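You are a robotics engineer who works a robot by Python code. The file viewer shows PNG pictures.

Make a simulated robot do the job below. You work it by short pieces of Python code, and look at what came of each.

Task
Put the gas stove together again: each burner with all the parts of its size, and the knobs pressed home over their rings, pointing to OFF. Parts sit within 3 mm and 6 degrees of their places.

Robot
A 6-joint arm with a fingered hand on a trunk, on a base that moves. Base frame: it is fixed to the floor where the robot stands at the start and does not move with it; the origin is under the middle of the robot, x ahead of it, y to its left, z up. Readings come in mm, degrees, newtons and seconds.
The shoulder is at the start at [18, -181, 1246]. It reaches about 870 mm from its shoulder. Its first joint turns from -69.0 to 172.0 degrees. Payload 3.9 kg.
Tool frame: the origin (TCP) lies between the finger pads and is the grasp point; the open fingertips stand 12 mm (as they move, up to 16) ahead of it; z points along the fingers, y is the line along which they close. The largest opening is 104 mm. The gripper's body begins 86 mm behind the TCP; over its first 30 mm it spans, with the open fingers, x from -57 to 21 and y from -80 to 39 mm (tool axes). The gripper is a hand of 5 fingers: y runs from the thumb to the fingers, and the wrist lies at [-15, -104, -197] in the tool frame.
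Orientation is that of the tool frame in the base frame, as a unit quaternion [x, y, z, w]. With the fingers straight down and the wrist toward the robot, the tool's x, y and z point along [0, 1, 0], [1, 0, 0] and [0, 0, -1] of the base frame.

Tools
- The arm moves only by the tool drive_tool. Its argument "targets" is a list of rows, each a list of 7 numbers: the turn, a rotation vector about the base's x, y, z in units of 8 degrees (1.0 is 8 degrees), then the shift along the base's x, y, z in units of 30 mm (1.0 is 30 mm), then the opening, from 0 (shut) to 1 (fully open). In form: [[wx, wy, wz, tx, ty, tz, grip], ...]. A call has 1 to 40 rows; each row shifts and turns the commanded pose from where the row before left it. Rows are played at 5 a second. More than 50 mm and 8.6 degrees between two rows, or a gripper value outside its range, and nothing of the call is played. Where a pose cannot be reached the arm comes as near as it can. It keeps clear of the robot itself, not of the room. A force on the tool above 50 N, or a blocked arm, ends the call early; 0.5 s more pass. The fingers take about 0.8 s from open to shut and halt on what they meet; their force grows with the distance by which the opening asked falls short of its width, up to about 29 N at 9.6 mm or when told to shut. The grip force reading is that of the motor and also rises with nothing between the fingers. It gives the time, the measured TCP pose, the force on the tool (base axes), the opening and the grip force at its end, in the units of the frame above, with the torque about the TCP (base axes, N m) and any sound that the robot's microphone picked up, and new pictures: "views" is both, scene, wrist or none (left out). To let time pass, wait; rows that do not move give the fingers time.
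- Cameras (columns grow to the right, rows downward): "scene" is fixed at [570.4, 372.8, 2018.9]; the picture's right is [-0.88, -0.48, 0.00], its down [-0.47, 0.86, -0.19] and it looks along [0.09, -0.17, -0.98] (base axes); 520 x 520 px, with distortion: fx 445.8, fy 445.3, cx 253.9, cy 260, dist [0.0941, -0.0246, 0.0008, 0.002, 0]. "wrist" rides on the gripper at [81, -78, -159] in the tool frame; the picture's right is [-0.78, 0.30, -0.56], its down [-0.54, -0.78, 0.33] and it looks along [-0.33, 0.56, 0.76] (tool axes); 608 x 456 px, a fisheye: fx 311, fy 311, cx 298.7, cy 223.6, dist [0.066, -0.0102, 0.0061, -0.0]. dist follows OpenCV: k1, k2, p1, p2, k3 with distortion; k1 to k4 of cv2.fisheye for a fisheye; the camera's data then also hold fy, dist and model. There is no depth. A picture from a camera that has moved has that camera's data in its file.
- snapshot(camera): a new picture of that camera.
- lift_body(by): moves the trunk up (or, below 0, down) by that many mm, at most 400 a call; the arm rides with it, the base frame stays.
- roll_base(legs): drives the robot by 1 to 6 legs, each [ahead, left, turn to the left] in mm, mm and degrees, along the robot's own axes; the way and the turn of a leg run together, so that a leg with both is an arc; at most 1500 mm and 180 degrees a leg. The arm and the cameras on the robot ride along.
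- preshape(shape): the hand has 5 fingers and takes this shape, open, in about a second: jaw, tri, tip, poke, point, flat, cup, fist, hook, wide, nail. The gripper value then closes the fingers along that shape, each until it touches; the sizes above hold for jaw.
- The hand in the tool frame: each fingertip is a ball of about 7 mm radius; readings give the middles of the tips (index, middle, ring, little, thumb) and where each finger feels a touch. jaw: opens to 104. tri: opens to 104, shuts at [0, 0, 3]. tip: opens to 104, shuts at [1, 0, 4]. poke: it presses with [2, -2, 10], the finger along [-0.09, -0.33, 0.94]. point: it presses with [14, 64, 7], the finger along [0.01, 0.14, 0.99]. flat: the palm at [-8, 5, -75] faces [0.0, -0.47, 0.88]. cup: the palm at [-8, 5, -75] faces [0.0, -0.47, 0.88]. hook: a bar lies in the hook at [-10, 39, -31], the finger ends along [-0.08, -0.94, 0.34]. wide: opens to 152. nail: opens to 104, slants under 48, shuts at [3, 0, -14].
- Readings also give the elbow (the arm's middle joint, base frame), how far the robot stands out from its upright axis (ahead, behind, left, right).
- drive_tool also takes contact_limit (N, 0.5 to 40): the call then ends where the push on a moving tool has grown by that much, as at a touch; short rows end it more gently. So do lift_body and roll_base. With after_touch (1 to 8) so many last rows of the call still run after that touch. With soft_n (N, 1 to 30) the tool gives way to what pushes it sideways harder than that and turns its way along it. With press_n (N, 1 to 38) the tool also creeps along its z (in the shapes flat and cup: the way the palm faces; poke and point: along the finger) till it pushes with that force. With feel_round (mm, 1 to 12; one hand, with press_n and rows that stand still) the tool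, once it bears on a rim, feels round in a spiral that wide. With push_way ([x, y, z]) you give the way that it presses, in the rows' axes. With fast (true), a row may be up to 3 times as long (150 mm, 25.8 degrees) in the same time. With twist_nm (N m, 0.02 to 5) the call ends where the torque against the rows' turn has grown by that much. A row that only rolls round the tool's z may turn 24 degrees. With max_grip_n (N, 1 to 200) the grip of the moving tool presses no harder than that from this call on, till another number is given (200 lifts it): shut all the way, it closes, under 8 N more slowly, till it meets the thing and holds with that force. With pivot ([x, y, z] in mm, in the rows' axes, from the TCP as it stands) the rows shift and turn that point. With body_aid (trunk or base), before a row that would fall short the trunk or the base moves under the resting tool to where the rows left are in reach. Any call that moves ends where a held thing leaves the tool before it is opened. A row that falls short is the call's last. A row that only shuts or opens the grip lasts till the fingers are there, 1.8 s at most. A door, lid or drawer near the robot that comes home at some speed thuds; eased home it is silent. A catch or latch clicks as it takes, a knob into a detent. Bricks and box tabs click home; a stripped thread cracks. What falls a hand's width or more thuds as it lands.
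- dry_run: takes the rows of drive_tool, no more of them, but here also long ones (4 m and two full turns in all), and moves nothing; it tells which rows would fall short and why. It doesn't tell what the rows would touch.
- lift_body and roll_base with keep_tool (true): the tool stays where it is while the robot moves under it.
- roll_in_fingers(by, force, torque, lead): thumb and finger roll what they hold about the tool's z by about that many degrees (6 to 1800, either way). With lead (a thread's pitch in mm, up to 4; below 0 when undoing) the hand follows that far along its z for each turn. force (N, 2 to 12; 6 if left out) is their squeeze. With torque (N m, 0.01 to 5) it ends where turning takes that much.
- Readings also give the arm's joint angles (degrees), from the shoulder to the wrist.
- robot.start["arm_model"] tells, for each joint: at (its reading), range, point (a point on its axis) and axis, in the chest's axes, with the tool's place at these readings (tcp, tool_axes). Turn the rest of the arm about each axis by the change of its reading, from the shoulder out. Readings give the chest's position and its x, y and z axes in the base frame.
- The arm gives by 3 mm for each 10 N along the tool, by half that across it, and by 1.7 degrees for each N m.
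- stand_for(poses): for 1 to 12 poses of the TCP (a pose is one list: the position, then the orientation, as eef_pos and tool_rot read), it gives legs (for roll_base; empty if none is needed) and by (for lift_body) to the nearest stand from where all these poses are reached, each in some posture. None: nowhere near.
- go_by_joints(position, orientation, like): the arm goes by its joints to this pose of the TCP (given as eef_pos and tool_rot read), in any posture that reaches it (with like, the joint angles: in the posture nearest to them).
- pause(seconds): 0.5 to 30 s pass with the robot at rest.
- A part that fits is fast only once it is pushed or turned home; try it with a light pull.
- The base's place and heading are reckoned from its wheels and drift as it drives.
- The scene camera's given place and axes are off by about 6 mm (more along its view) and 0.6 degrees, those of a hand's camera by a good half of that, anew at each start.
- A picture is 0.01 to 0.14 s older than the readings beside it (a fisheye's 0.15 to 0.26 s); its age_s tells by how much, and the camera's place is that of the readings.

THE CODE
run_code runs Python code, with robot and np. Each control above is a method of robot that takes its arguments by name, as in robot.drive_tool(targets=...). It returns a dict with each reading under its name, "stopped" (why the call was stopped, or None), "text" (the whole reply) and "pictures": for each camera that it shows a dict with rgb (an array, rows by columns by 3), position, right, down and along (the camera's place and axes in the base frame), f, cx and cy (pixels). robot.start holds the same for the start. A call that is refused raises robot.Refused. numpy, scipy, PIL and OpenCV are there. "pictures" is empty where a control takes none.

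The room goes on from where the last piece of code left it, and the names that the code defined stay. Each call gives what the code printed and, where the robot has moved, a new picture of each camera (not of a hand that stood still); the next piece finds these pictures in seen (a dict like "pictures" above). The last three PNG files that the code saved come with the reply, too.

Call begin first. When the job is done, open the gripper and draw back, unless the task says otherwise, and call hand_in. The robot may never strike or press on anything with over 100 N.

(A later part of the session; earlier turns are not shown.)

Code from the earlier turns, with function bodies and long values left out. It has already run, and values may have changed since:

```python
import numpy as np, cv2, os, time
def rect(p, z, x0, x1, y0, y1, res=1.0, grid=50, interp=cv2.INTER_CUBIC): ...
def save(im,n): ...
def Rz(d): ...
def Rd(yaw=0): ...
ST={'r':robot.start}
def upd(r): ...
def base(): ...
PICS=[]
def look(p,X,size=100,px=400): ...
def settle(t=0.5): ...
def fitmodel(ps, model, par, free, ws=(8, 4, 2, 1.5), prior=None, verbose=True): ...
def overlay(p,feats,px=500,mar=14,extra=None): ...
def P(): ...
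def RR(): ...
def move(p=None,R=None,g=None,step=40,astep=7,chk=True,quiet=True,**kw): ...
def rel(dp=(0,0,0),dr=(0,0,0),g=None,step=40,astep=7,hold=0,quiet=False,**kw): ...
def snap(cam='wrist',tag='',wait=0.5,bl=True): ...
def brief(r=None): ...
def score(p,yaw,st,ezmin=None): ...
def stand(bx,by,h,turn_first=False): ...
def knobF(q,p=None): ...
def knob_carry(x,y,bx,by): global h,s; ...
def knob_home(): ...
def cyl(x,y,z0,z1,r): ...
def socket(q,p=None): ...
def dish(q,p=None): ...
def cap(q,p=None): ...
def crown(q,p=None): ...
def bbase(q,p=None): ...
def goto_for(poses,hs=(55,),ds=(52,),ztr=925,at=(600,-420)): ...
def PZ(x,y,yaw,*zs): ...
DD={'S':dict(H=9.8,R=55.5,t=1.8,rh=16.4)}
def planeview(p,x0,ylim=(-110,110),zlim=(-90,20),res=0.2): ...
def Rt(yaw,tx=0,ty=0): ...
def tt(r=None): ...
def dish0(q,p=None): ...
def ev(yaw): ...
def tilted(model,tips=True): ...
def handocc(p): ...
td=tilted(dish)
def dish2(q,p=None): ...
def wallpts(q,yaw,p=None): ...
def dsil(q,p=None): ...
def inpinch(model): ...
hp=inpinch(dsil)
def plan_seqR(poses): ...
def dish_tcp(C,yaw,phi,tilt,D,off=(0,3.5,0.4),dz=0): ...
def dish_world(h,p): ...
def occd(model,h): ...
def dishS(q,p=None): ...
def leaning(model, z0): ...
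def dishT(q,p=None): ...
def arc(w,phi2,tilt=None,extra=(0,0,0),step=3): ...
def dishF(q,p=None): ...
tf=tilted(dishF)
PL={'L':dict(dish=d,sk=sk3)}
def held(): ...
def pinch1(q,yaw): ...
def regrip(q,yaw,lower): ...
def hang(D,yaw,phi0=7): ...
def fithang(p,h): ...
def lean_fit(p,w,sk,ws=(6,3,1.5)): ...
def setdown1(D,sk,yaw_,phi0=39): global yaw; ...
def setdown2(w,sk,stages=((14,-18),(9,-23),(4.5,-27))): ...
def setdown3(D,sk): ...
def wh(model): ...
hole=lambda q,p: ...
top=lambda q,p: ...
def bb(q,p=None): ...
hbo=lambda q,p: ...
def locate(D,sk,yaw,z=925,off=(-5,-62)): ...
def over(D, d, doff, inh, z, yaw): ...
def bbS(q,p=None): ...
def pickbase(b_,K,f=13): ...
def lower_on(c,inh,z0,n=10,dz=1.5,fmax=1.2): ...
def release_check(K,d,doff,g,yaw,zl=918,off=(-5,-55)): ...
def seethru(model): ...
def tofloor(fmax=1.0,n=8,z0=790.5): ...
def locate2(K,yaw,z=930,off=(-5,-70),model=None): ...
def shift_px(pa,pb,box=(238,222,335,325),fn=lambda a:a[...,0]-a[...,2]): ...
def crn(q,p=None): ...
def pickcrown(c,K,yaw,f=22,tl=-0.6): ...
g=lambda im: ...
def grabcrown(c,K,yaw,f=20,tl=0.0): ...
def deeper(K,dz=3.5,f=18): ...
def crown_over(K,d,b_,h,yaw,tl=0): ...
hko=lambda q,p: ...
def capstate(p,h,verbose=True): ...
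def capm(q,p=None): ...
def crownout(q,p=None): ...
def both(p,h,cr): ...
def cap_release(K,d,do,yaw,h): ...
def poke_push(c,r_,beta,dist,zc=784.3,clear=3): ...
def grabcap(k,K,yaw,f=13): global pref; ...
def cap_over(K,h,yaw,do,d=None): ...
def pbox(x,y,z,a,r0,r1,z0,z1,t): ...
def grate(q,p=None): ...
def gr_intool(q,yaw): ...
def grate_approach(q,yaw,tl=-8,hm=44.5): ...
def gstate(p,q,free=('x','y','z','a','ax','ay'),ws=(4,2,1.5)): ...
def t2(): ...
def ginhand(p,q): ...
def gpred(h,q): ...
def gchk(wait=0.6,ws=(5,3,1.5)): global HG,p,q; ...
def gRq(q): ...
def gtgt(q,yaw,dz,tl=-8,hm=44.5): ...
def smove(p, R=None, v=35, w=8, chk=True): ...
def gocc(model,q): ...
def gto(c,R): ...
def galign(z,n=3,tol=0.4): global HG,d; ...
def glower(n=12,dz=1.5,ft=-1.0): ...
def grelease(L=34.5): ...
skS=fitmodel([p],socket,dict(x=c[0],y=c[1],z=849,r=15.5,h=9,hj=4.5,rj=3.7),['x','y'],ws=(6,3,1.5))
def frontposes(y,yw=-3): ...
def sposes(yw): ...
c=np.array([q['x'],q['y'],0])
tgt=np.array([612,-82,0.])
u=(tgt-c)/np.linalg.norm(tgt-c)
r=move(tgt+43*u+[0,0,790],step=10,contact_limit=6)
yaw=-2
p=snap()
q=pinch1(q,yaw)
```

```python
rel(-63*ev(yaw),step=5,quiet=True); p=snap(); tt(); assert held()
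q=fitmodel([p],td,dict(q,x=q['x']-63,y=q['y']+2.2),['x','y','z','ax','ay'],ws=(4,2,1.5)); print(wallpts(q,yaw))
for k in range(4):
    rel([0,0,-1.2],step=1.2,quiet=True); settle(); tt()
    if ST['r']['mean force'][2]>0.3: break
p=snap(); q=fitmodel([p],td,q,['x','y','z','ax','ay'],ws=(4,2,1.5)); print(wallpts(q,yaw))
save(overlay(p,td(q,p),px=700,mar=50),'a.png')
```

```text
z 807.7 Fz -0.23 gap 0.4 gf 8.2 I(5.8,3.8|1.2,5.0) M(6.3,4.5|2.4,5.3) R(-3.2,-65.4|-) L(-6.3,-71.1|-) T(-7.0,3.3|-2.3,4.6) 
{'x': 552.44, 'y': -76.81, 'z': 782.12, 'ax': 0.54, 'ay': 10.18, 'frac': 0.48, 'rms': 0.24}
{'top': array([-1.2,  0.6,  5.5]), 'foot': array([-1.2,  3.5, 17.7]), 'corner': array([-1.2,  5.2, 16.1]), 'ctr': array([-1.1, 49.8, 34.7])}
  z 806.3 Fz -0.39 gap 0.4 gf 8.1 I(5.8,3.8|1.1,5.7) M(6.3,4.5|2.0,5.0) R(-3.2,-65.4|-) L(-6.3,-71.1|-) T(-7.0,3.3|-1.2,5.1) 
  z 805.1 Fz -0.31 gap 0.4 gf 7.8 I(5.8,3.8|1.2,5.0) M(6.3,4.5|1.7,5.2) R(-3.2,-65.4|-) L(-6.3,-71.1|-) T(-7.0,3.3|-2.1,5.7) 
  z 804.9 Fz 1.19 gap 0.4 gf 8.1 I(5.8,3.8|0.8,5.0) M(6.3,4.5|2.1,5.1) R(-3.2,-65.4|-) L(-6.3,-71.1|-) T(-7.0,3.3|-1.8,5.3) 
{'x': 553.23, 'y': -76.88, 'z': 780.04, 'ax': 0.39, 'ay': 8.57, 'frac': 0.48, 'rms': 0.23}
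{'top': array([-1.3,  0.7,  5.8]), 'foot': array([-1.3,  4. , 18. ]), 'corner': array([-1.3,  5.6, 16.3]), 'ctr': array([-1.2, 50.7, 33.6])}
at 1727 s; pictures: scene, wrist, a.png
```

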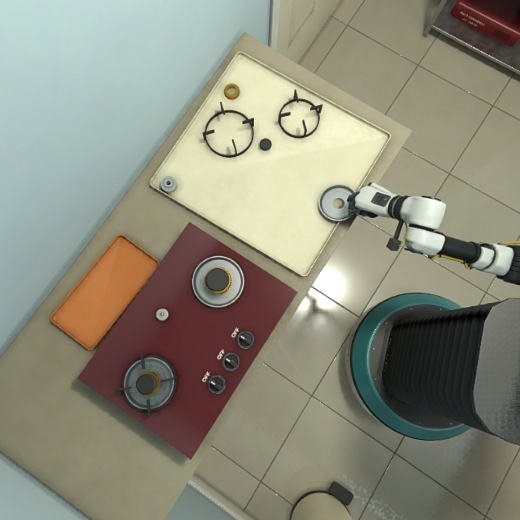

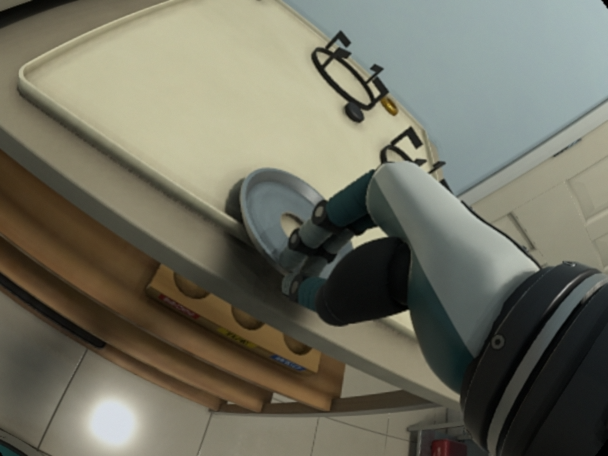

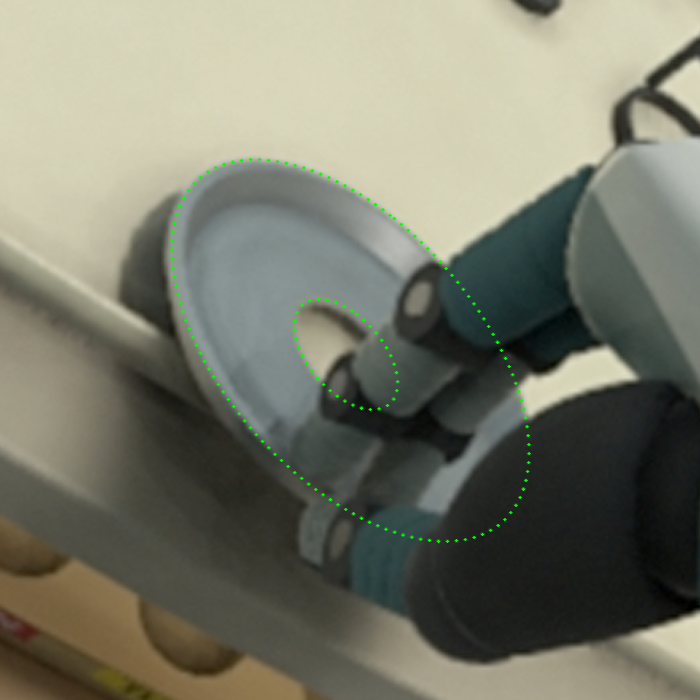

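```python
print(plan_seqR([(P()+[0,0,-8],Rt(yaw,-27))]))
q=regrip(q,yaw,0.3)
```

```text
[498. -74. 796.] True (30, 101, 383) [ -7.  12.   0. 111. -17. -42.  33.]
True
  z 803.0 Fz 0.99 gap 0.4 gf 7.4 I(5.8,3.8|1.3,5.8) M(6.3,4.5|2.5,7.2) R(-3.2,-65.4|-) L(-6.3,-71.1|-) T(-7.0,3.3|-1.9,3.7) 
t 1729.2 p [498.9, -73.3, 803.1] e [-0.2 -9.9 -2. ] F [-0.5, -0.5, -0.4] gap 16.3 gf 0.0  {'mean force': [-0.09, 0.26, 0.31]}
t 1731.7 p [499.5, -74.0, 801.6] e [ -0.1 -26.9  -2.1] F [-0.1, -0.2, -0.3] gap 5.8 gf 0.0  {'mean force': [0.2, -0.29, -0.1]}
  z 801.6 Fz -0.1 gap 5.8 gf 0.0 I(9.6,4.2|-) M(10.7,3.2|-) R(-7.2,-55.2|-) L(-8.4,-62.6|-) T(-9.8,3.0|-) 
  z 801.4 Fz -0.11 gap 5.4 gf 0.1 I(9.6,4.2|-) M(10.7,3.2|-) R(-7.2,-55.2|-) L(-8.4,-62.6|-) T(-9.8,3.0|-) 
  z 799.5 Fz -0.14 gap 5.4 gf 0.1 I(9.6,4.2|-) M(10.7,3.2|-) R(-7.2,-55.2|-) L(-8.4,-62.6|-) T(-9.8,3.0|-) 
  z 798.0 Fz 0.12 gap 5.4 gf 0.1 I(9.6,4.2|-) M(10.7,3.2|-) R(-7.2,-55.2|-) L(-8.4,-62.6|-) T(-9.8,3.0|-) 
  z 798.8 Fz 0.31 gap 5.4 gf 0.0 I(9.6,4.2|-) M(10.7,3.2|-) R(-7.2,-55.2|-) L(-8.4,-62.6|-) T(-9.8,3.0|-) 
  z 796.4 Fz 1.36 gap 5.8 gf 0.0 I(9.6,4.2|-) M(10.0,4.0|6.9,11.2) R(-7.2,-55.2|-) L(-8.4,-62.6|-) T(-9.8,3.0|-) 
t 1738.1 p [498.9, -72.6, 797.2] e [ -0.4 -27.2  -1.9] F [-0.1, 0.1, 3.1] gap 0.4 gf 8.1  {'mean force': [-0.12, -0.18, 2.4], 'touch': [[9.3, 2.5, 3.5], [-8.1, 3.9, 11.3], None, None, [0.0, -2.2, 1.8]]}
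  z 797.1 Fz 3.23 gap 0.3 gf 7.8 I(7.4,4.0|1.4,4.3) M(7.8,3.8|5.6,10.4) R(-6.4,-63.0|-) L(-7.6,-67.7|-) T(-7.1,2.0|-2.2,2.4) 
t 1739.9 p [498.8, -73.2, 798.3] e [ -0.4 -27.2  -1.9] F [0.1, 0.3, 3.9] gap 0.3 gf 11.9  {'mean force': [0.02, -0.27, 3.25], 'touch': [[9.3, 1.9, 4.2], [-7.0, 3.2, 10.5], None, None, [0.2, -1.8, 3.1]]}
  z 798.4 Fz 3.83 gap 0.3 gf 11.4 I(6.3,4.0|1.7,3.7) M(7.7,3.7|3.6,9.9) R(-4.7,-65.6|-) L(-6.5,-70.9|-) T(-7.1,2.0|-2.1,3.2) 
{'x': 555.14, 'y': -76.06, 'z': 780.99, 'ax': 0.03, 'ay': 7.2, 'frac': 0.46, 'rms': 0.28}
{'top': array([-0.8,  1.5, -0.5]), 'foot': array([-0.8,  1.3, 12.1]), 'corner': array([-0.8,  3.3, 11. ]), 'ctr': array([-0.8, 42.1, 39.9])} shift [ 0.98 -0.03 -5.62]
at 1740 s; pictures: scene, wrist, a.png
```

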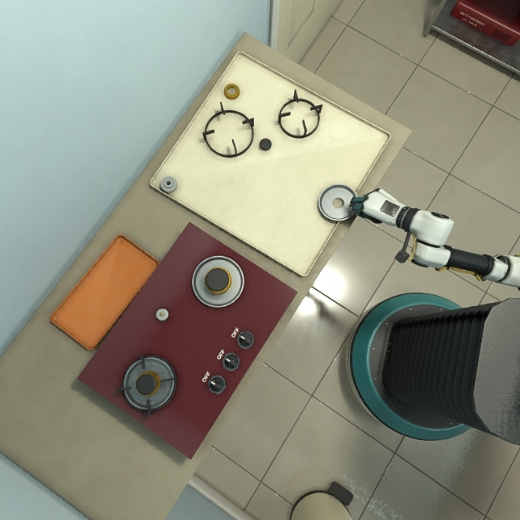

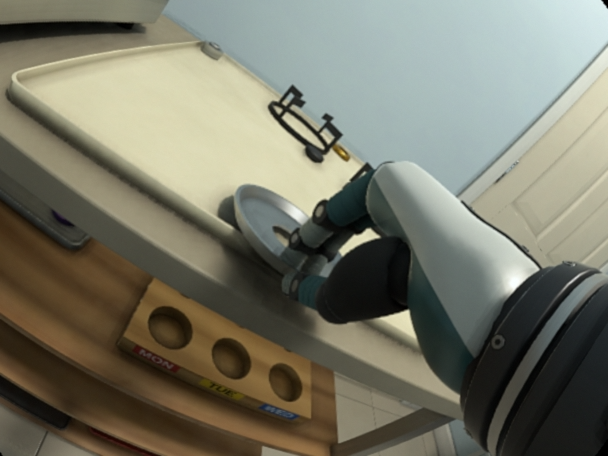

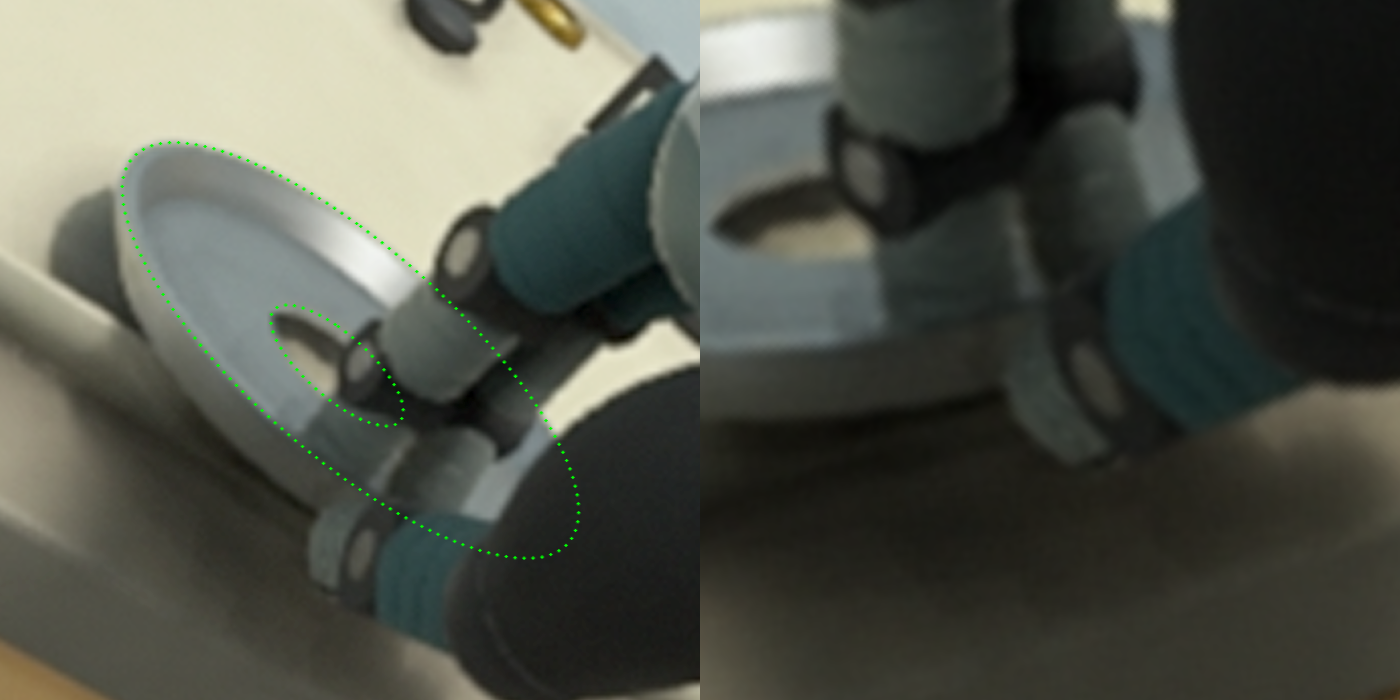

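```python
h=hang(DD['S'],yaw); print(P()); print({k:np.round(v,1) for k,v in dish_world(h,PICS[-1]).items()})
```

```text
z 812.3 Fz -0.17 gap 0.3 gf 11.8 I(6.3,4.0|2.9,1.7) M(7.7,3.7|1.9,2.8) R(-4.7,-65.6|-) L(-6.5,-70.9|-) T(-6.0,3.1|-1.4,2.9) 
  z 825.7 Fz -0.75 gap 0.2 gf 11.9 I(6.3,4.0|1.7,3.4) M(7.9,4.3|3.4,3.2) R(-4.7,-65.6|-) L(-6.5,-70.9|-) T(-5.9,3.0|-0.9,4.3) 
  z 840.8 Fz -0.41 gap 0.1 gf 12.2 I(6.4,3.0|1.6,2.0) M(6.6,4.0|3.4,2.9) R(-4.7,-65.6|-) L(-6.5,-70.9|-) T(-7.2,3.4|-1.3,3.5) 
  z 853.1 Fz -0.91 gap 0.1 gf 12.0 I(6.4,3.0|2.3,2.3) M(6.4,3.6|2.2,2.2) R(-4.7,-65.6|-) L(-6.5,-70.9|-) T(-7.2,3.4|-2.1,4.0) 
  z 862.0 Fz -0.69 gap 0.1 gf 11.7 I(6.4,3.0|1.6,2.7) M(6.4,3.6|1.6,3.2) R(-4.7,-65.6|-) L(-6.5,-70.9|-) T(-7.2,3.4|-2.6,4.2) 
{'dr': 51.87, 'sw': -1.26, 'ro': 3.45, 'py': 2.86, 'pz': 0.88, 'frac': 0.35, 'rms': 0.47}
   F [607.22 -80.96 783.23]
  z 862.0 Fz -0.84 gap 0.1 gf 12.0 I(6.4,3.0|1.5,2.0) M(6.4,3.6|2.4,2.9) R(-4.7,-65.6|-) L(-6.5,-70.9|-) T(-7.2,3.4|-2.1,4.3) 
{'dr': 51.85, 'sw': -1.34, 'ro': 3.49, 'py': 2.83, 'pz': 0.96, 'frac': 0.33, 'rms': 0.44}
   F [607.28 -81.15 783.05]
  z 862.0 Fz -0.46 gap 0.1 gf 11.7 I(6.4,3.0|1.7,1.7) M(6.4,3.6|2.8,2.5) R(-4.7,-65.6|-) L(-6.5,-70.9|-) T(-7.2,3.4|-2.2,4.3) 
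{'dr': 51.9, 'sw': -1.25, 'ro': 3.47, 'py': 2.88, 'pz': 0.93, 'frac': 0.35, 'rms': 0.43}
   F [607.31 -81.08 782.98]
[533.38 -74.78 862.04]
{'c': array([571.1, -76.5, 816.1]), 'phi': np.float64(42.2), 'dir': np.float64(-7.3), 'F': array([607.3, -81.1, 783. ]), 'flat': array([558.4, -74.8, 783. ])}
at 1756 s; pictures: scene, wrist, a.png
```

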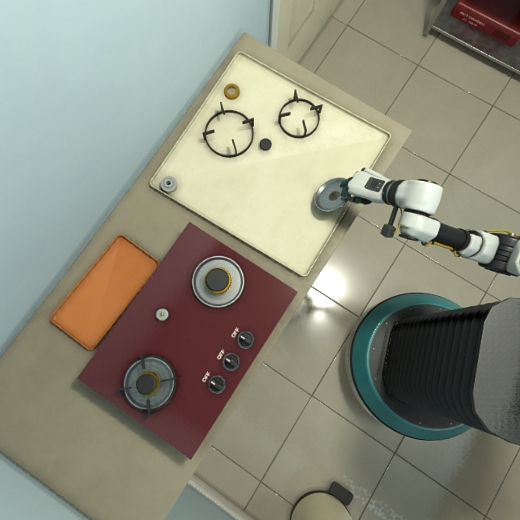

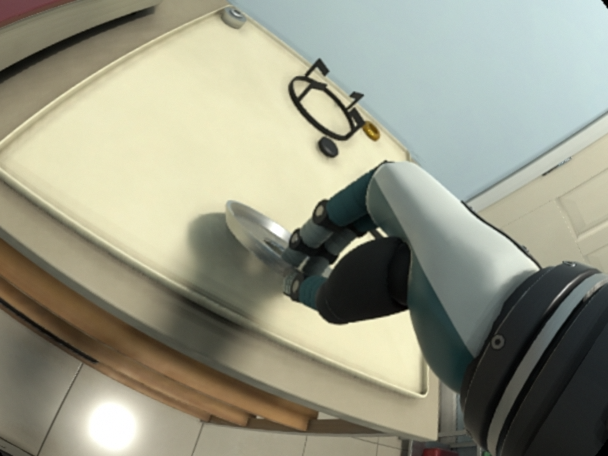

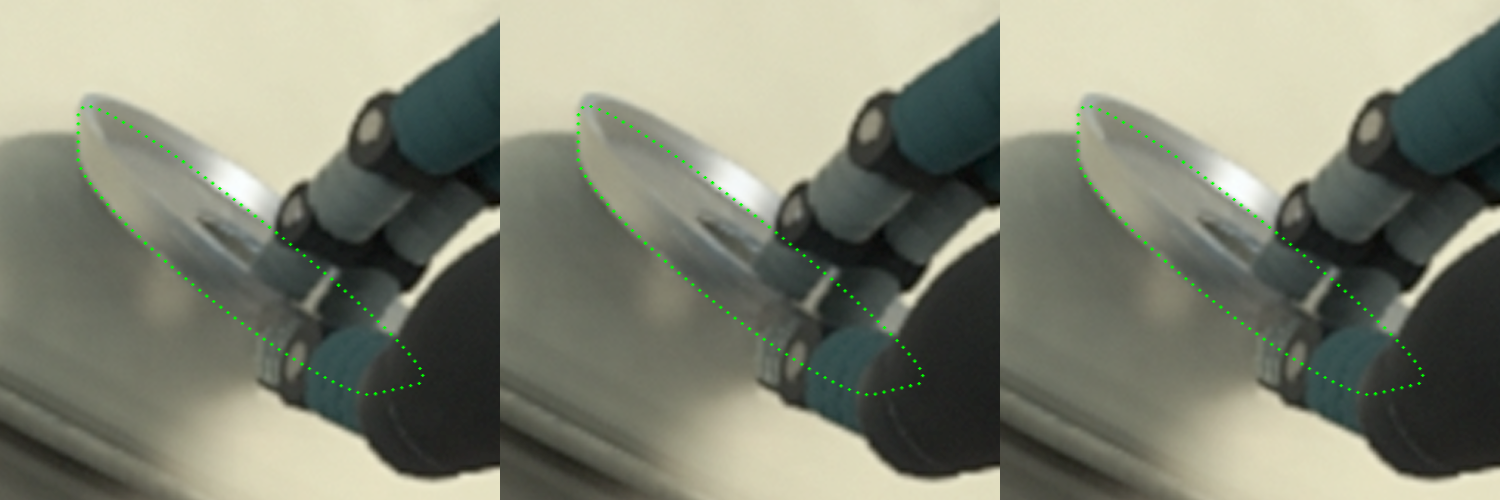

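```python
p=PICS[-1]
def fithang(p,h,drs=(38,42,46,50)):
    best=None
    for dr in drs:
        hh=fitmodel([p],hp,dict(h,dr=dr,sw=0,ro=0,py=3,pz=0.5),['dr','sw','ro','py','pz'],ws=(6,3,1.5),prior=dict(py=1,pz=1,sw=10,ro=10),verbose=False)
        if best is None or hh['frac']>best['frac']: best=hh
    print({k:round(float(best[k]),2) for k in ('dr','sw','ro','py','pz','frac')}); return best
h=fithang(p,h); print({k:np.round(v,1) for k,v in dish_world(h,p).items()})
save(overlay(p,hp(h,p),px=700,mar=25),'a.png')
print(plan_seqR([(np.array([600,-60,900.]),Rt(-2,-10)),(np.array([640,-40,985.]),Rt(5,-10))]))
for st in ((0,240,45,52),(20,230,45,52),(30,200,45,52)): print(st,[round(score(p_,R,st)) for p_,R in sposes(20)])
```

```text
{'dr': 47.33, 'sw': 0.07, 'ro': 0.12, 'py': 2.82, 'pz': 0.9, 'frac': 0.47}
{'c': array([574.6, -75.9, 819. ]), 'phi': np.float64(37.5), 'dir': np.float64(-2.3), 'F': array([613.7, -77.5, 789.1]), 'flat': array([564.4, -75.5, 789.1])}
[600. -60. 900.] True (35, 115, 258) [ 28.  14.   0. 101.   1. -80.  17.]
[640. -40. 985.] True (27, 126, 194) [ 44.  14.   0.  94.   7. -88.   8.]
True
(0, 240, 45, 52) [100, 100]
(20, 230, 45, 52) [100, 100]
(30, 200, 45, 52) [100, 98]
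at 1756 s; pictures: a.png
```

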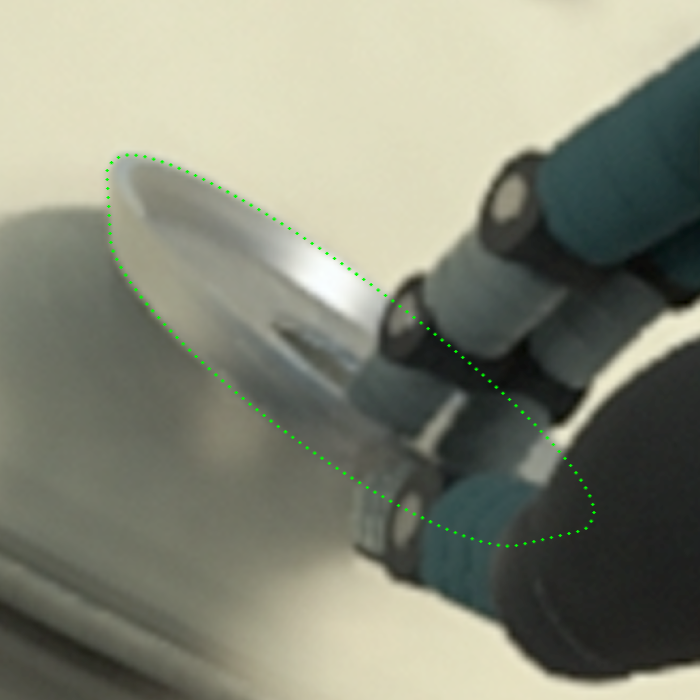

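```python
def goto_base(bx,by,h,turn_first=False,**kw):
    x,y,h0=base(); legs=[]
    dh=h-h0; hh=h if turn_first else h0
    d=Rz(-hh)[:2,:2]@np.array([bx-x,by-y])
    tr=[[float(d[0]),float(d[1]),0.]] if np.hypot(*d)>3 else []
    ro=[[0.,0.,float(dh)]] if abs(dh)>0.7 else []
    legs=ro+tr if turn_first else tr+ro
    if not legs: return
    t0=ST['r']['time_s']
    r=upd(robot.roll_base(legs=legs,**BKW)); print('base',base(),'dt',round(r['time_s']-t0,1),end=' '); brief(); return r
BKW=dict(contact_limit=25)
smove([600,-60,900],Rt(-2,-10),v=35); tt(); assert held()
smove([640,-40,985],Rt(-5,-10),v=35); p=snap(); tt(); assert held(); h=fithang(p,h)
stand(20,230,45); BKW={}
p=snap(); tt(); assert held(); h=fithang(p,h); print(P())
```

```text
z 900.2 Fz -0.7 gap 0.1 gf 11.2 I(6.4,3.0|2.0,1.8) M(6.4,3.6|2.0,3.3) R(-4.7,-65.6|-) L(-6.5,-70.9|-) T(-7.2,3.4|-2.8,3.8) 
  z 984.3 Fz -0.43 gap 0.1 gf 11.6 I(5.3,2.1|1.0,2.4) M(6.9,4.1|1.9,3.6) R(-4.7,-65.6|-) L(-6.5,-70.9|-) T(-7.2,3.4|-2.2,4.2) 
{'dr': 46.81, 'sw': 0.97, 'ro': -1.61, 'py': 2.41, 'pz': 0.48, 'frac': 0.52}
base [ 23.7 232.2  45.5] dt 7.5 t 1769.7 p [699.2, 446.5, 984.9] e [ -0.2 -10.   25.9] F [-0.7, 0.1, -1.1] gap 0.1 gf 12.5  {'touch': [[9.1, 1.1, 2.5], [-9.6, 2.2, 3.2], None, None, [-1.6, -1.9, 5.1]]}
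  z 984.9 Fz -0.43 gap 0.1 gf 12.2 I(5.5,3.4|0.7,3.3) M(6.9,4.1|1.4,2.5) R(-4.7,-65.6|-) L(-6.5,-70.9|-) T(-7.2,3.4|-2.1,4.4) 
{'dr': 46.46, 'sw': 1.34, 'ro': -0.88, 'py': 2.4, 'pz': 0.74, 'frac': 0.4}
[699.3  446.06 984.9 ]
at 1771 s; pictures: scene, wrist
```

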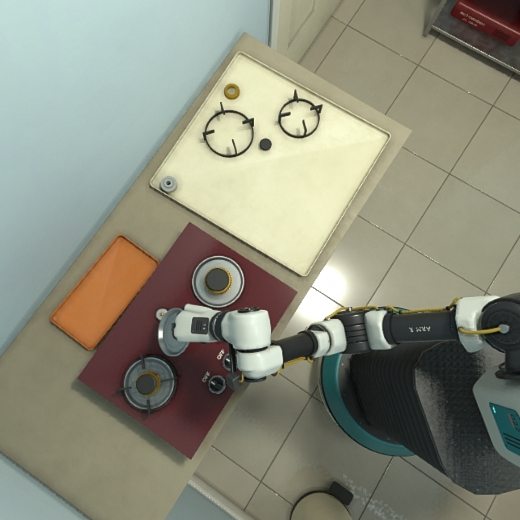

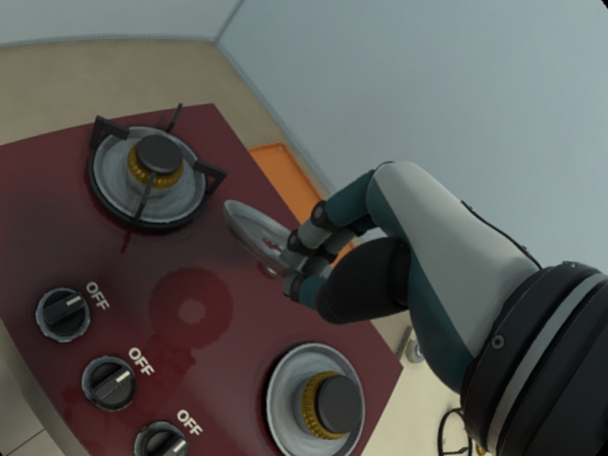

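```python
dM=fitmodel([p],tf,PL['M']['dish'],['x','y'],ws=(10,6,3,1.5)); dL=fitmodel([p],tf,dict(PL['L']['dish'],z=849),['x','y'],ws=(14,8,4,1.5))
sh=np.array([dM['x']-PL['M']['dish']['x'],dM['y']-PL['M']['dish']['y']]); print(sh)
sk=dict(skS,x=skS['x']+sh[0],y=skS['y']+sh[1]); D=DD['S']; yaw=20
C=np.array([sk['x'],sk['y'],849.])
smove(*dish_tcp(C,yaw,37,-10,D,(0,-1.5,-4),dz=45),v=35); p=snap(); tt(); assert held(); h=fithang(p,h)
sk=fitmodel([p],occd(socket,h),sk,['x','y'],ws=(8,5,3,1.5))
save(overlay(p,hp(h,p)+socket(sk),px=800,mar=25),'a.png')
```

```text
{'x': 740.15, 'y': 610.67, 'frac': 0.91, 'rms': 0.18}
{'x': 725.67, 'y': 304.17, 'frac': 0.72, 'rms': 0.23}
[ 3.25 -0.  ]
  z 961.8 Fz -0.5 gap 0.1 gf 11.7 I(5.3,3.0|1.0,1.1) M(6.9,4.1|1.3,2.3) R(-4.7,-65.6|-) L(-6.5,-70.9|-) T(-7.2,3.4|-1.8,4.0) 
{'dr': 48.0, 'sw': 0.38, 'ro': -1.24, 'py': 6.66, 'pz': 0.19, 'frac': 0.42}
{'x': 805.29, 'y': 450.57, 'frac': 0.92, 'rms': 0.32}
at 1774 s; pictures: scene, wrist, a.png
```

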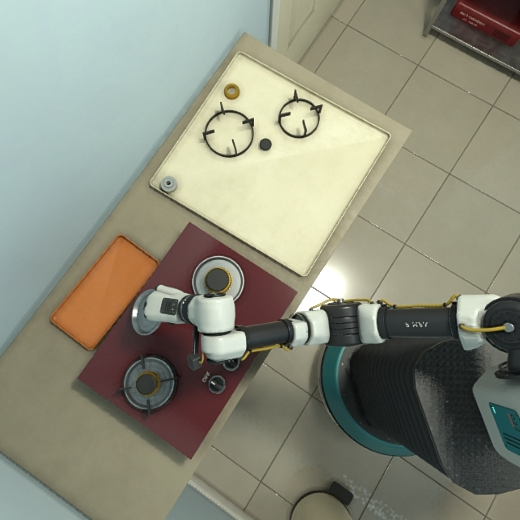

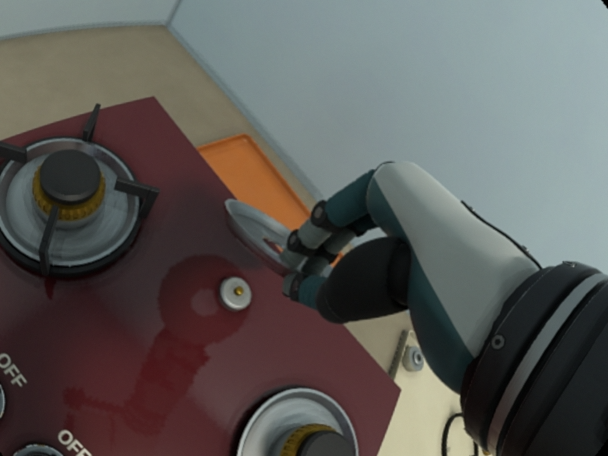

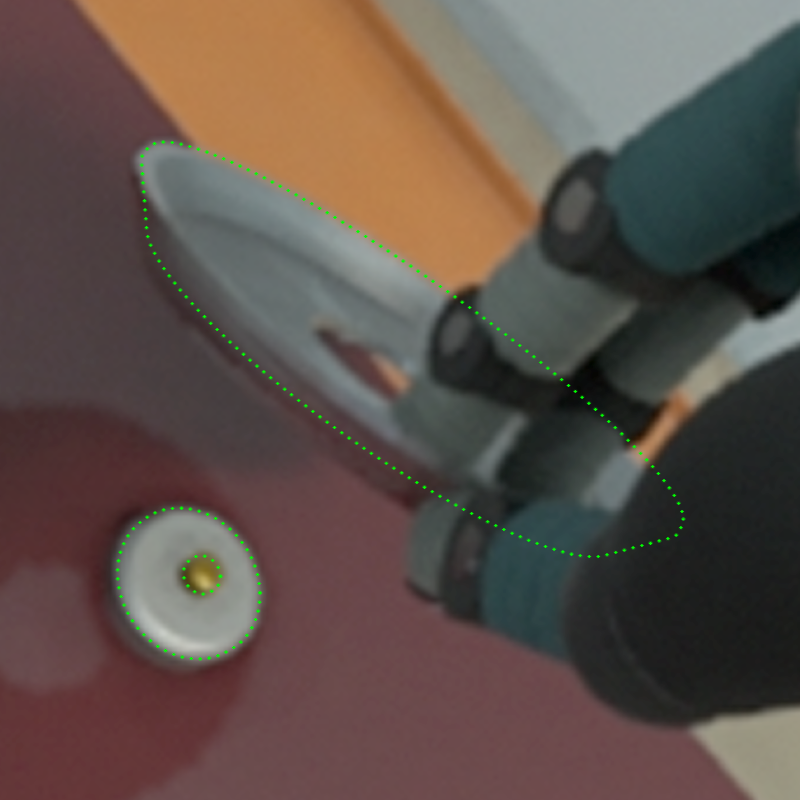

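```python
print(plan_seqR([dish_tcp(C,yaw,37,-10,D,(0,-1.5,-4),dz=12),dish_tcp(C,yaw,21,-14,D,(0,-1.5,-4)),dish_tcp(C,yaw,2,-27,D,(0,-1.5,-4))]))
w,sk=setdown1(D,sk,yaw,phi0=37)
```

```text
[782. 443. 929.] True (36, 115, 77) [ 49.  13.   0.  70.  -6. -71.  20.]
[766. 437. 893.] True (35, 122, 88) [ 41.  12.   0.  75.  -8. -65.  23.]
[757. 434. 860.] True (34, 103, 114) [ 29.  11.   0.  78. -19. -46.  32.]
True
  z 927.9 Fz -0.39 gap 0.1 gf 12.0 I(5.3,3.0|1.9,1.4) M(6.9,4.1|2.0,3.7) R(-4.7,-65.6|-) L(-6.5,-70.9|-) T(-7.2,3.4|-2.7,3.7) 
{'x': 805.75, 'y': 450.53, 'frac': 0.89, 'rms': 0.36}
  z 917.7 Fz 0.5 gap 0.1 gf 11.9 I(5.3,3.0|0.6,2.6) M(7.3,4.2|1.5,3.4) R(-4.7,-65.6|-) L(-6.5,-70.9|-) T(-7.2,3.4|-2.2,4.7) 
  z 912.2 Fz -1.0 gap 0.1 gf 12.0 I(5.3,3.0|0.7,2.6) M(7.3,4.2|2.3,2.7) R(-4.7,-65.6|-) L(-6.5,-70.9|-) T(-7.2,3.4|-2.5,3.1) 
  z 903.6 Fz 0.7 gap 0.1 gf 12.4 I(5.2,3.7|1.1,2.5) M(5.9,4.4|2.1,3.9) R(-4.7,-65.6|-) L(-6.5,-70.9|-) T(-6.4,3.2|-1.8,3.1) 
  z 894.4 Fz -0.1 gap 0.1 gf 12.3 I(5.2,3.7|0.7,2.4) M(5.9,3.2|2.9,8.4) R(-4.7,-65.6|-) L(-6.5,-70.9|-) T(-6.4,3.2|-2.4,3.0) 
  z 894.5 Fz 0.12 gap 0.1 gf 12.2 I(5.2,3.7|0.8,3.0) M(5.9,3.2|3.5,7.8) R(-4.7,-65.6|-) L(-6.5,-70.9|-) T(-6.4,3.2|-1.6,3.0) 
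{'fx': 806.27, 'fy': 454.13, 'phi': 20.86, 'dir': 16.61, 'frac': 0.49, 'rms': 0.2}
{'x': 807.73, 'y': 450.44, 'frac': 0.21, 'rms': 0.11}
at 1781 s; pictures: scene, wrist, a.png
```

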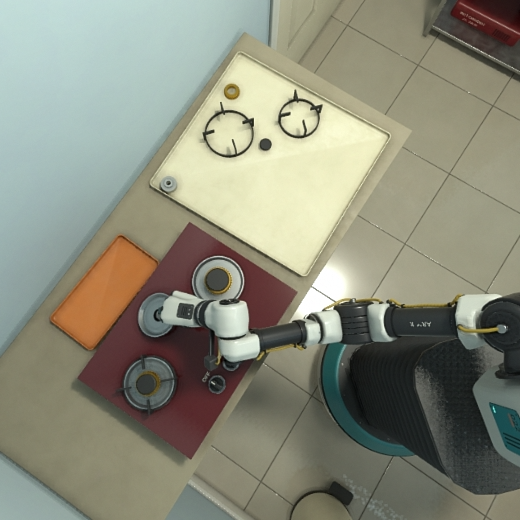

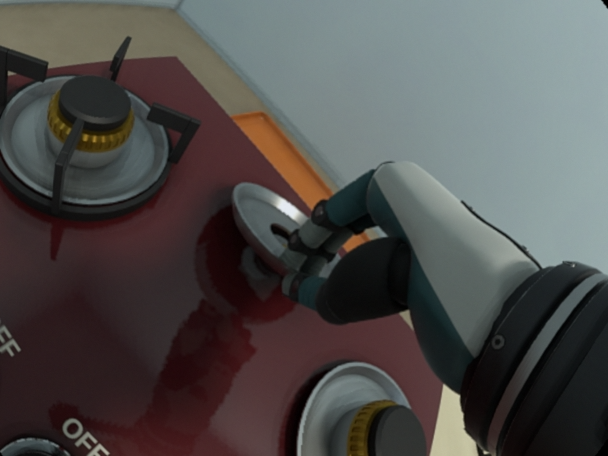

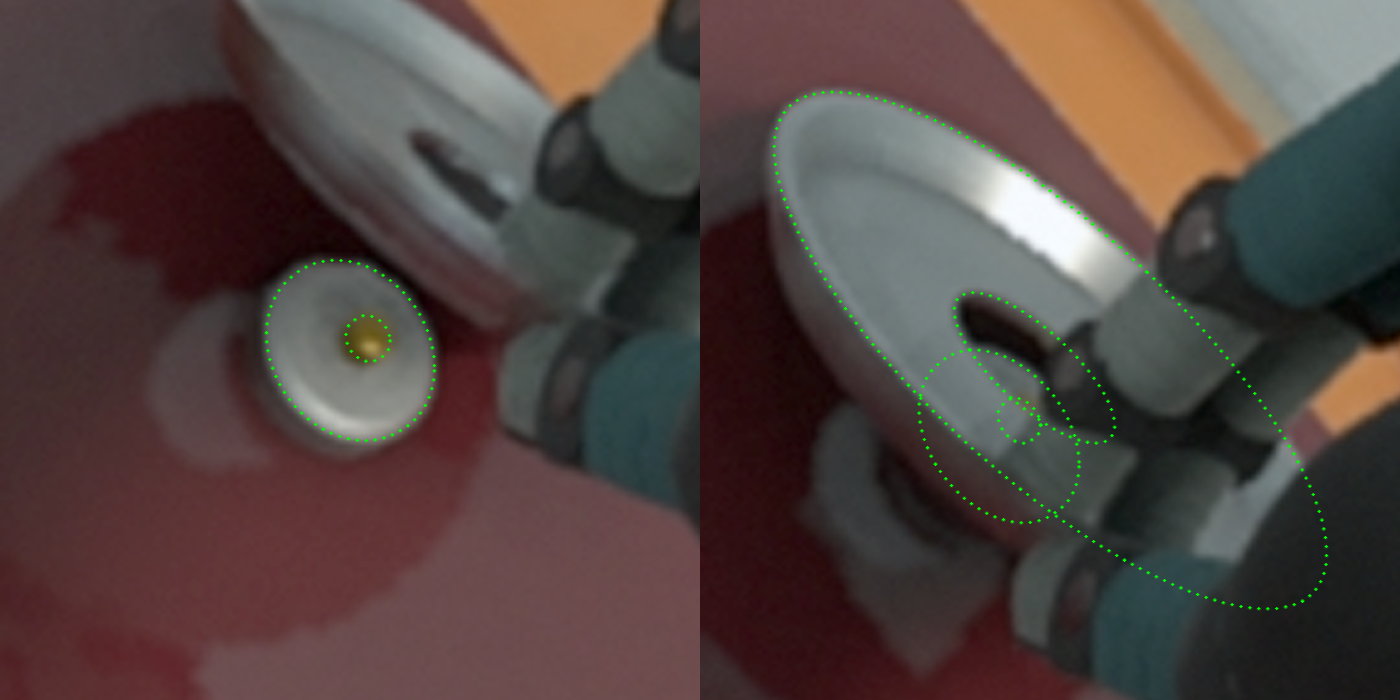

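```python
d_=np.array([sk['x']-w['fx'],sk['y']-w['fy'],0]); print(d_)
rel(d_*1.2,step=1.5,quiet=True); p=snap(); tt(); assert held()
w,sk=lean_fit(p,dict(w,fx=w['fx']+d_[0],fy=w['fy']+d_[1]),sk)
w,sk=setdown2(w,sk,stages=((15,-18),))
```

```text
[-0.52 -3.59  0.  ]
  z 893.4 Fz -0.17 gap 0.1 gf 11.9 I(4.9,3.2|1.6,2.8) M(5.9,3.2|1.8,6.3) R(-4.7,-65.6|-) L(-6.5,-70.9|-) T(-6.4,3.2|-1.8,2.9) 
{'fx': 806.13, 'fy': 449.59, 'phi': 20.69, 'dir': 16.01, 'frac': 0.51, 'rms': 0.2}
{'x': 807.45, 'y': 450.84, 'frac': 0.47, 'rms': 0.16}
corr [-0.7  0.8  0. ]
  z 884.0 Fz 0.2 gap 0.1 gf 11.7 I(4.9,3.2|1.7,4.4) M(5.9,3.2|2.7,7.1) R(-4.7,-65.6|-) L(-6.5,-70.9|-) T(-6.4,3.2|-2.2,2.7) 
{'fx': 804.17, 'fy': 449.34, 'phi': 15.54, 'dir': 7.43, 'frac': 0.49, 'rms': 0.19}
{'x': 804.87, 'y': 451.33, 'frac': 0.68, 'rms': 0.51}
at 1785 s; pictures: scene, wrist, a.png
```

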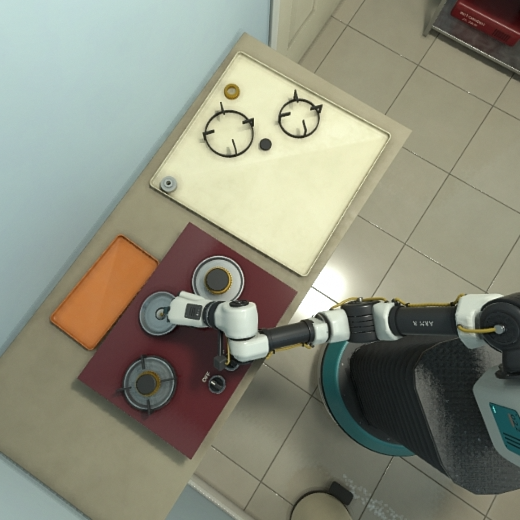

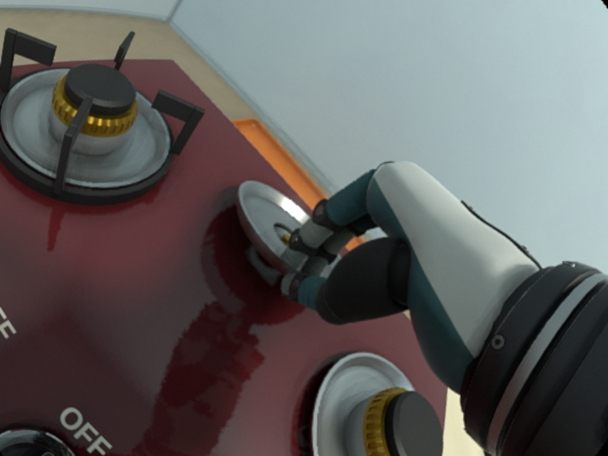

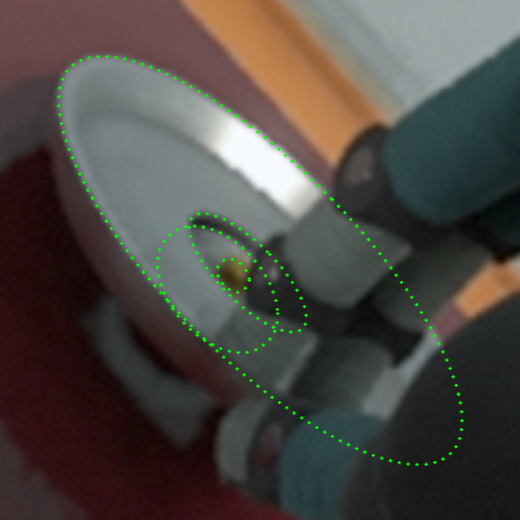

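```python
sk=dict(sk,x=805.4,y=450.9)
w,sk=setdown2(w,sk,stages=((11.5,-21),(8,-23)))
```

```text
corr [0.9 1.5 0. ]
  z 876.1 Fz 0.37 gap 0.1 gf 12.2 I(4.9,3.2|1.6,4.6) M(5.9,3.2|2.8,8.0) R(-4.7,-65.6|-) L(-6.5,-70.9|-) T(-6.4,3.2|-1.7,2.0) 
{'fx': 806.28, 'fy': 451.12, 'phi': 10.62, 'dir': 6.91, 'frac': 0.47, 'rms': 0.22}
{'x': 802.67, 'y': 451.31, 'frac': 0.37, 'rms': 0.24}
corr [-1.2 -0.3  0. ]
  z 872.0 Fz 0.56 gap 0.1 gf 12.0 I(4.9,3.2|1.4,4.4) M(5.9,3.2|3.5,7.4) R(-4.7,-65.6|-) L(-6.5,-70.9|-) T(-6.4,2.8|-1.8,2.2) 
{'fx': 803.96, 'fy': 450.2, 'phi': 8.53, 'dir': 4.15, 'frac': 0.44, 'rms': 0.26}
{'x': 806.96, 'y': 450.79, 'frac': 0.28, 'rms': 0.41}
at 1789 s; pictures: scene, wrist, a.png
```

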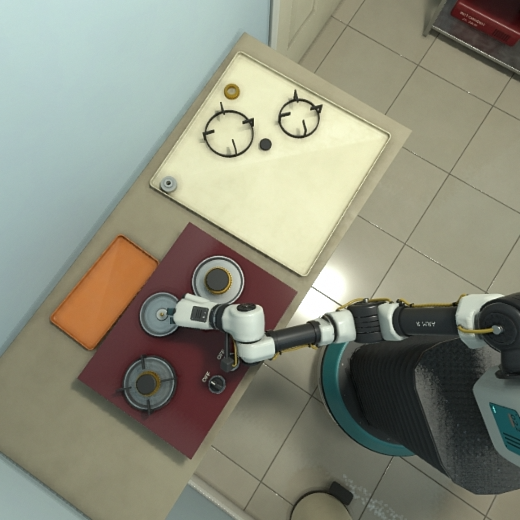

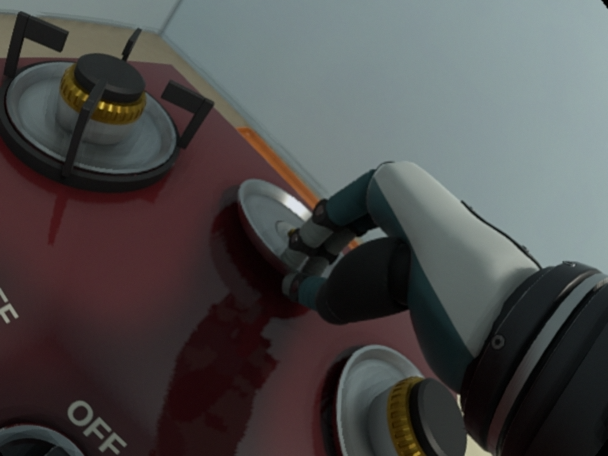

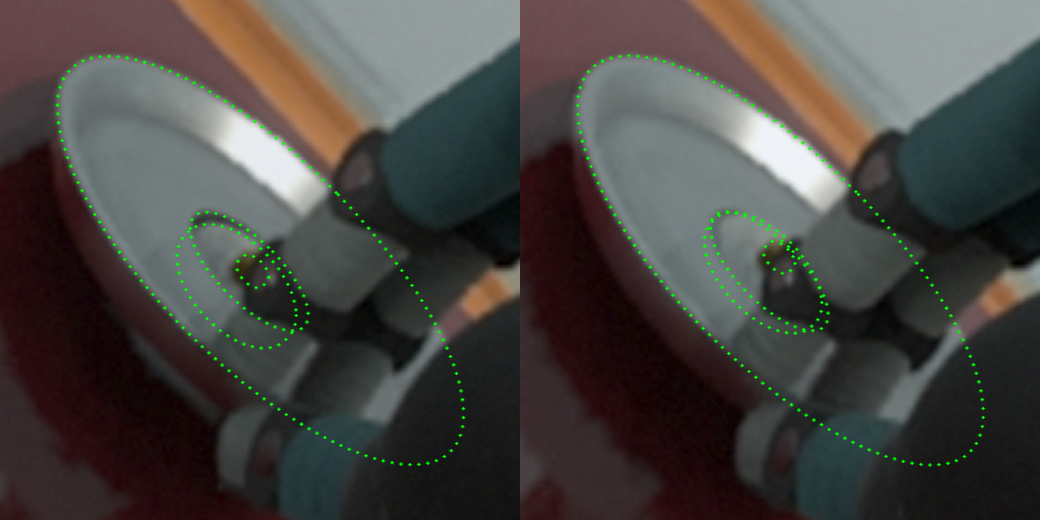

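```python
w=dict(w,dir=15,fx=sk['x']-0.6,fy=sk['y']-0.3)
w,sk=setdown2(w,sk,stages=((4.5,-27),)); print(P())
save(g(look(PICS[-1],[sk['x'],sk['y'],858],130,800)),'b.png')
```

```text
corr [0.3 0.2 0. ]
  z 865.3 Fz 0.55 gap 0.1 gf 12.1 I(4.9,3.2|1.9,4.4) M(7.0,3.3|3.4,8.3) R(-4.7,-65.6|-) L(-6.5,-70.9|-) T(-6.4,2.8|-2.2,2.4) 
{'fx': 804.13, 'fy': 451.17, 'phi': 4.68, 'dir': -9.75, 'frac': 0.45, 'rms': 0.18}
{'x': 808.25, 'y': 450.94, 'frac': 0.33, 'rms': 0.23}
[755.11 432.41 865.  ]
at 1792 s; pictures: scene, wrist, a.png, b.png
```

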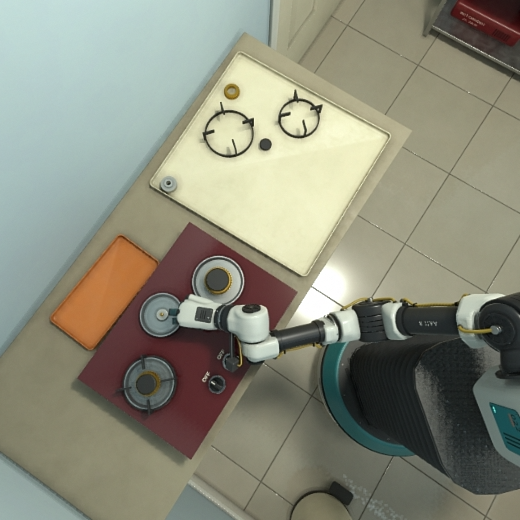

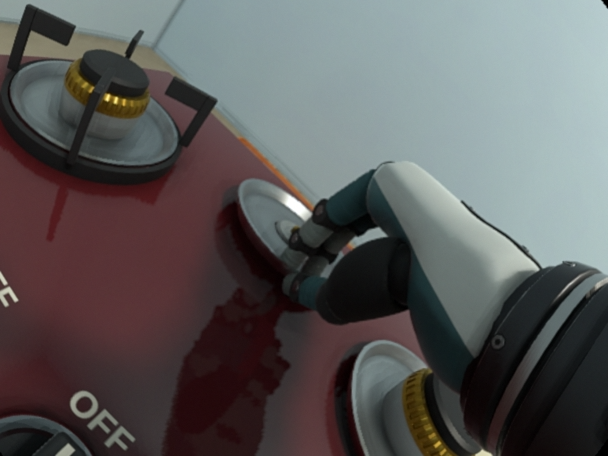

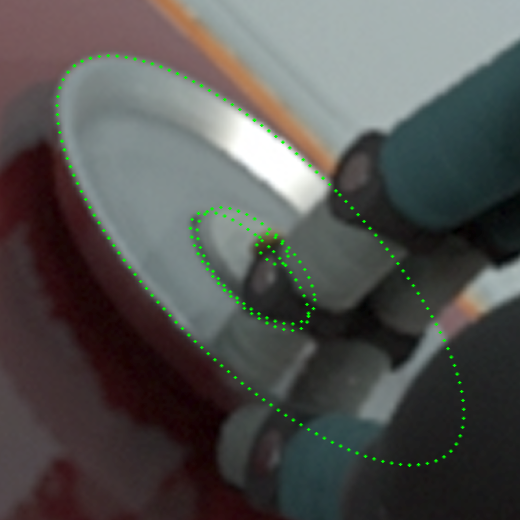

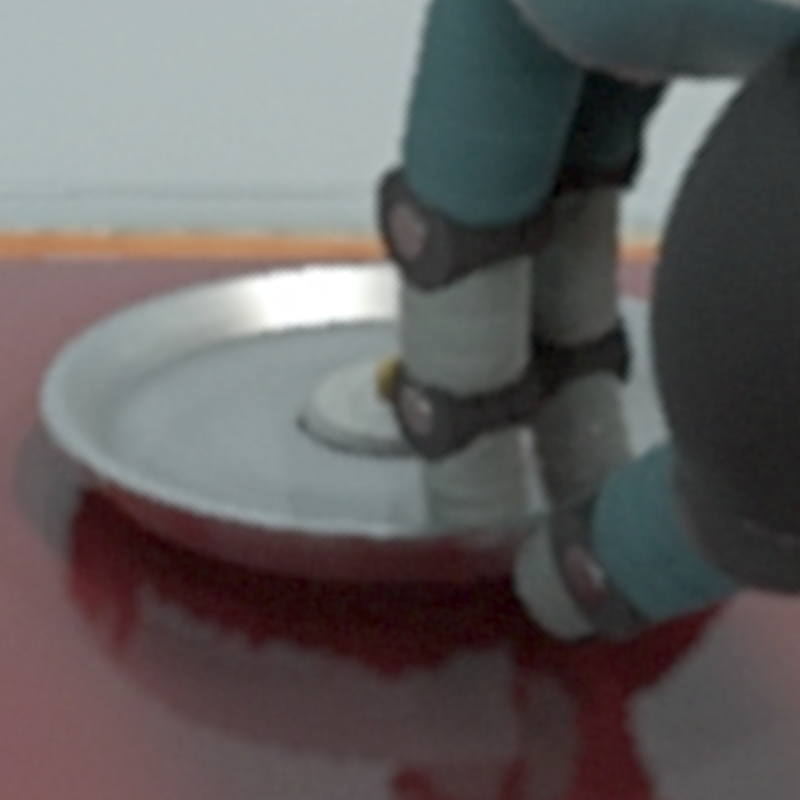

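```python
d,sk=setdown3(D,sk); PL['S']=dict(dish=d,sk=sk)
```

```text
z 865.3 Fz 0.41 gap 0.1 gf 12.0 I(4.9,3.2|0.9,4.2) M(7.0,3.3|2.9,8.2) R(-4.7,-65.6|-) L(-6.5,-70.9|-) T(-6.4,2.8|-2.8,1.0) 
t 1793.6 p [755.5, 432.9, 865.4] e [  0.  -26.9  20.3] F [-0.6, 0.1, 0.7] gap 6.0 gf 0.0  {'mean force': [0.22, -0.2, 0.52], 'touch': [None, None, None, None, [2.6, -10.3, 9.4]]}
  z 865.4 Fz 0.52 gap 6.0 gf 0.0 I(8.5,2.8|-) M(9.4,3.8|-) R(-4.7,-65.6|-) L(-6.5,-70.9|-) T(-10.7,2.5|-10.3,9.4) 
  z 869.7 Fz -0.7 gap 15.4 gf 0.2 I(13.6,4.5|-) M(14.0,4.1|-) R(-6.4,-57.3|-) L(-8.0,-63.8|-) T(-16.5,2.7|-) 
{'x': 806.66, 'y': 451.62, 'z': 848.76, 'ax': 0.24, 'ay': -0.29, 'frac': 1.0, 'rms': 0.11}
{'x': 805.75, 'y': 451.18, 'frac': 1.0, 'rms': 0.19}
at 1798 s; pictures: scene, wrist, a.png
```

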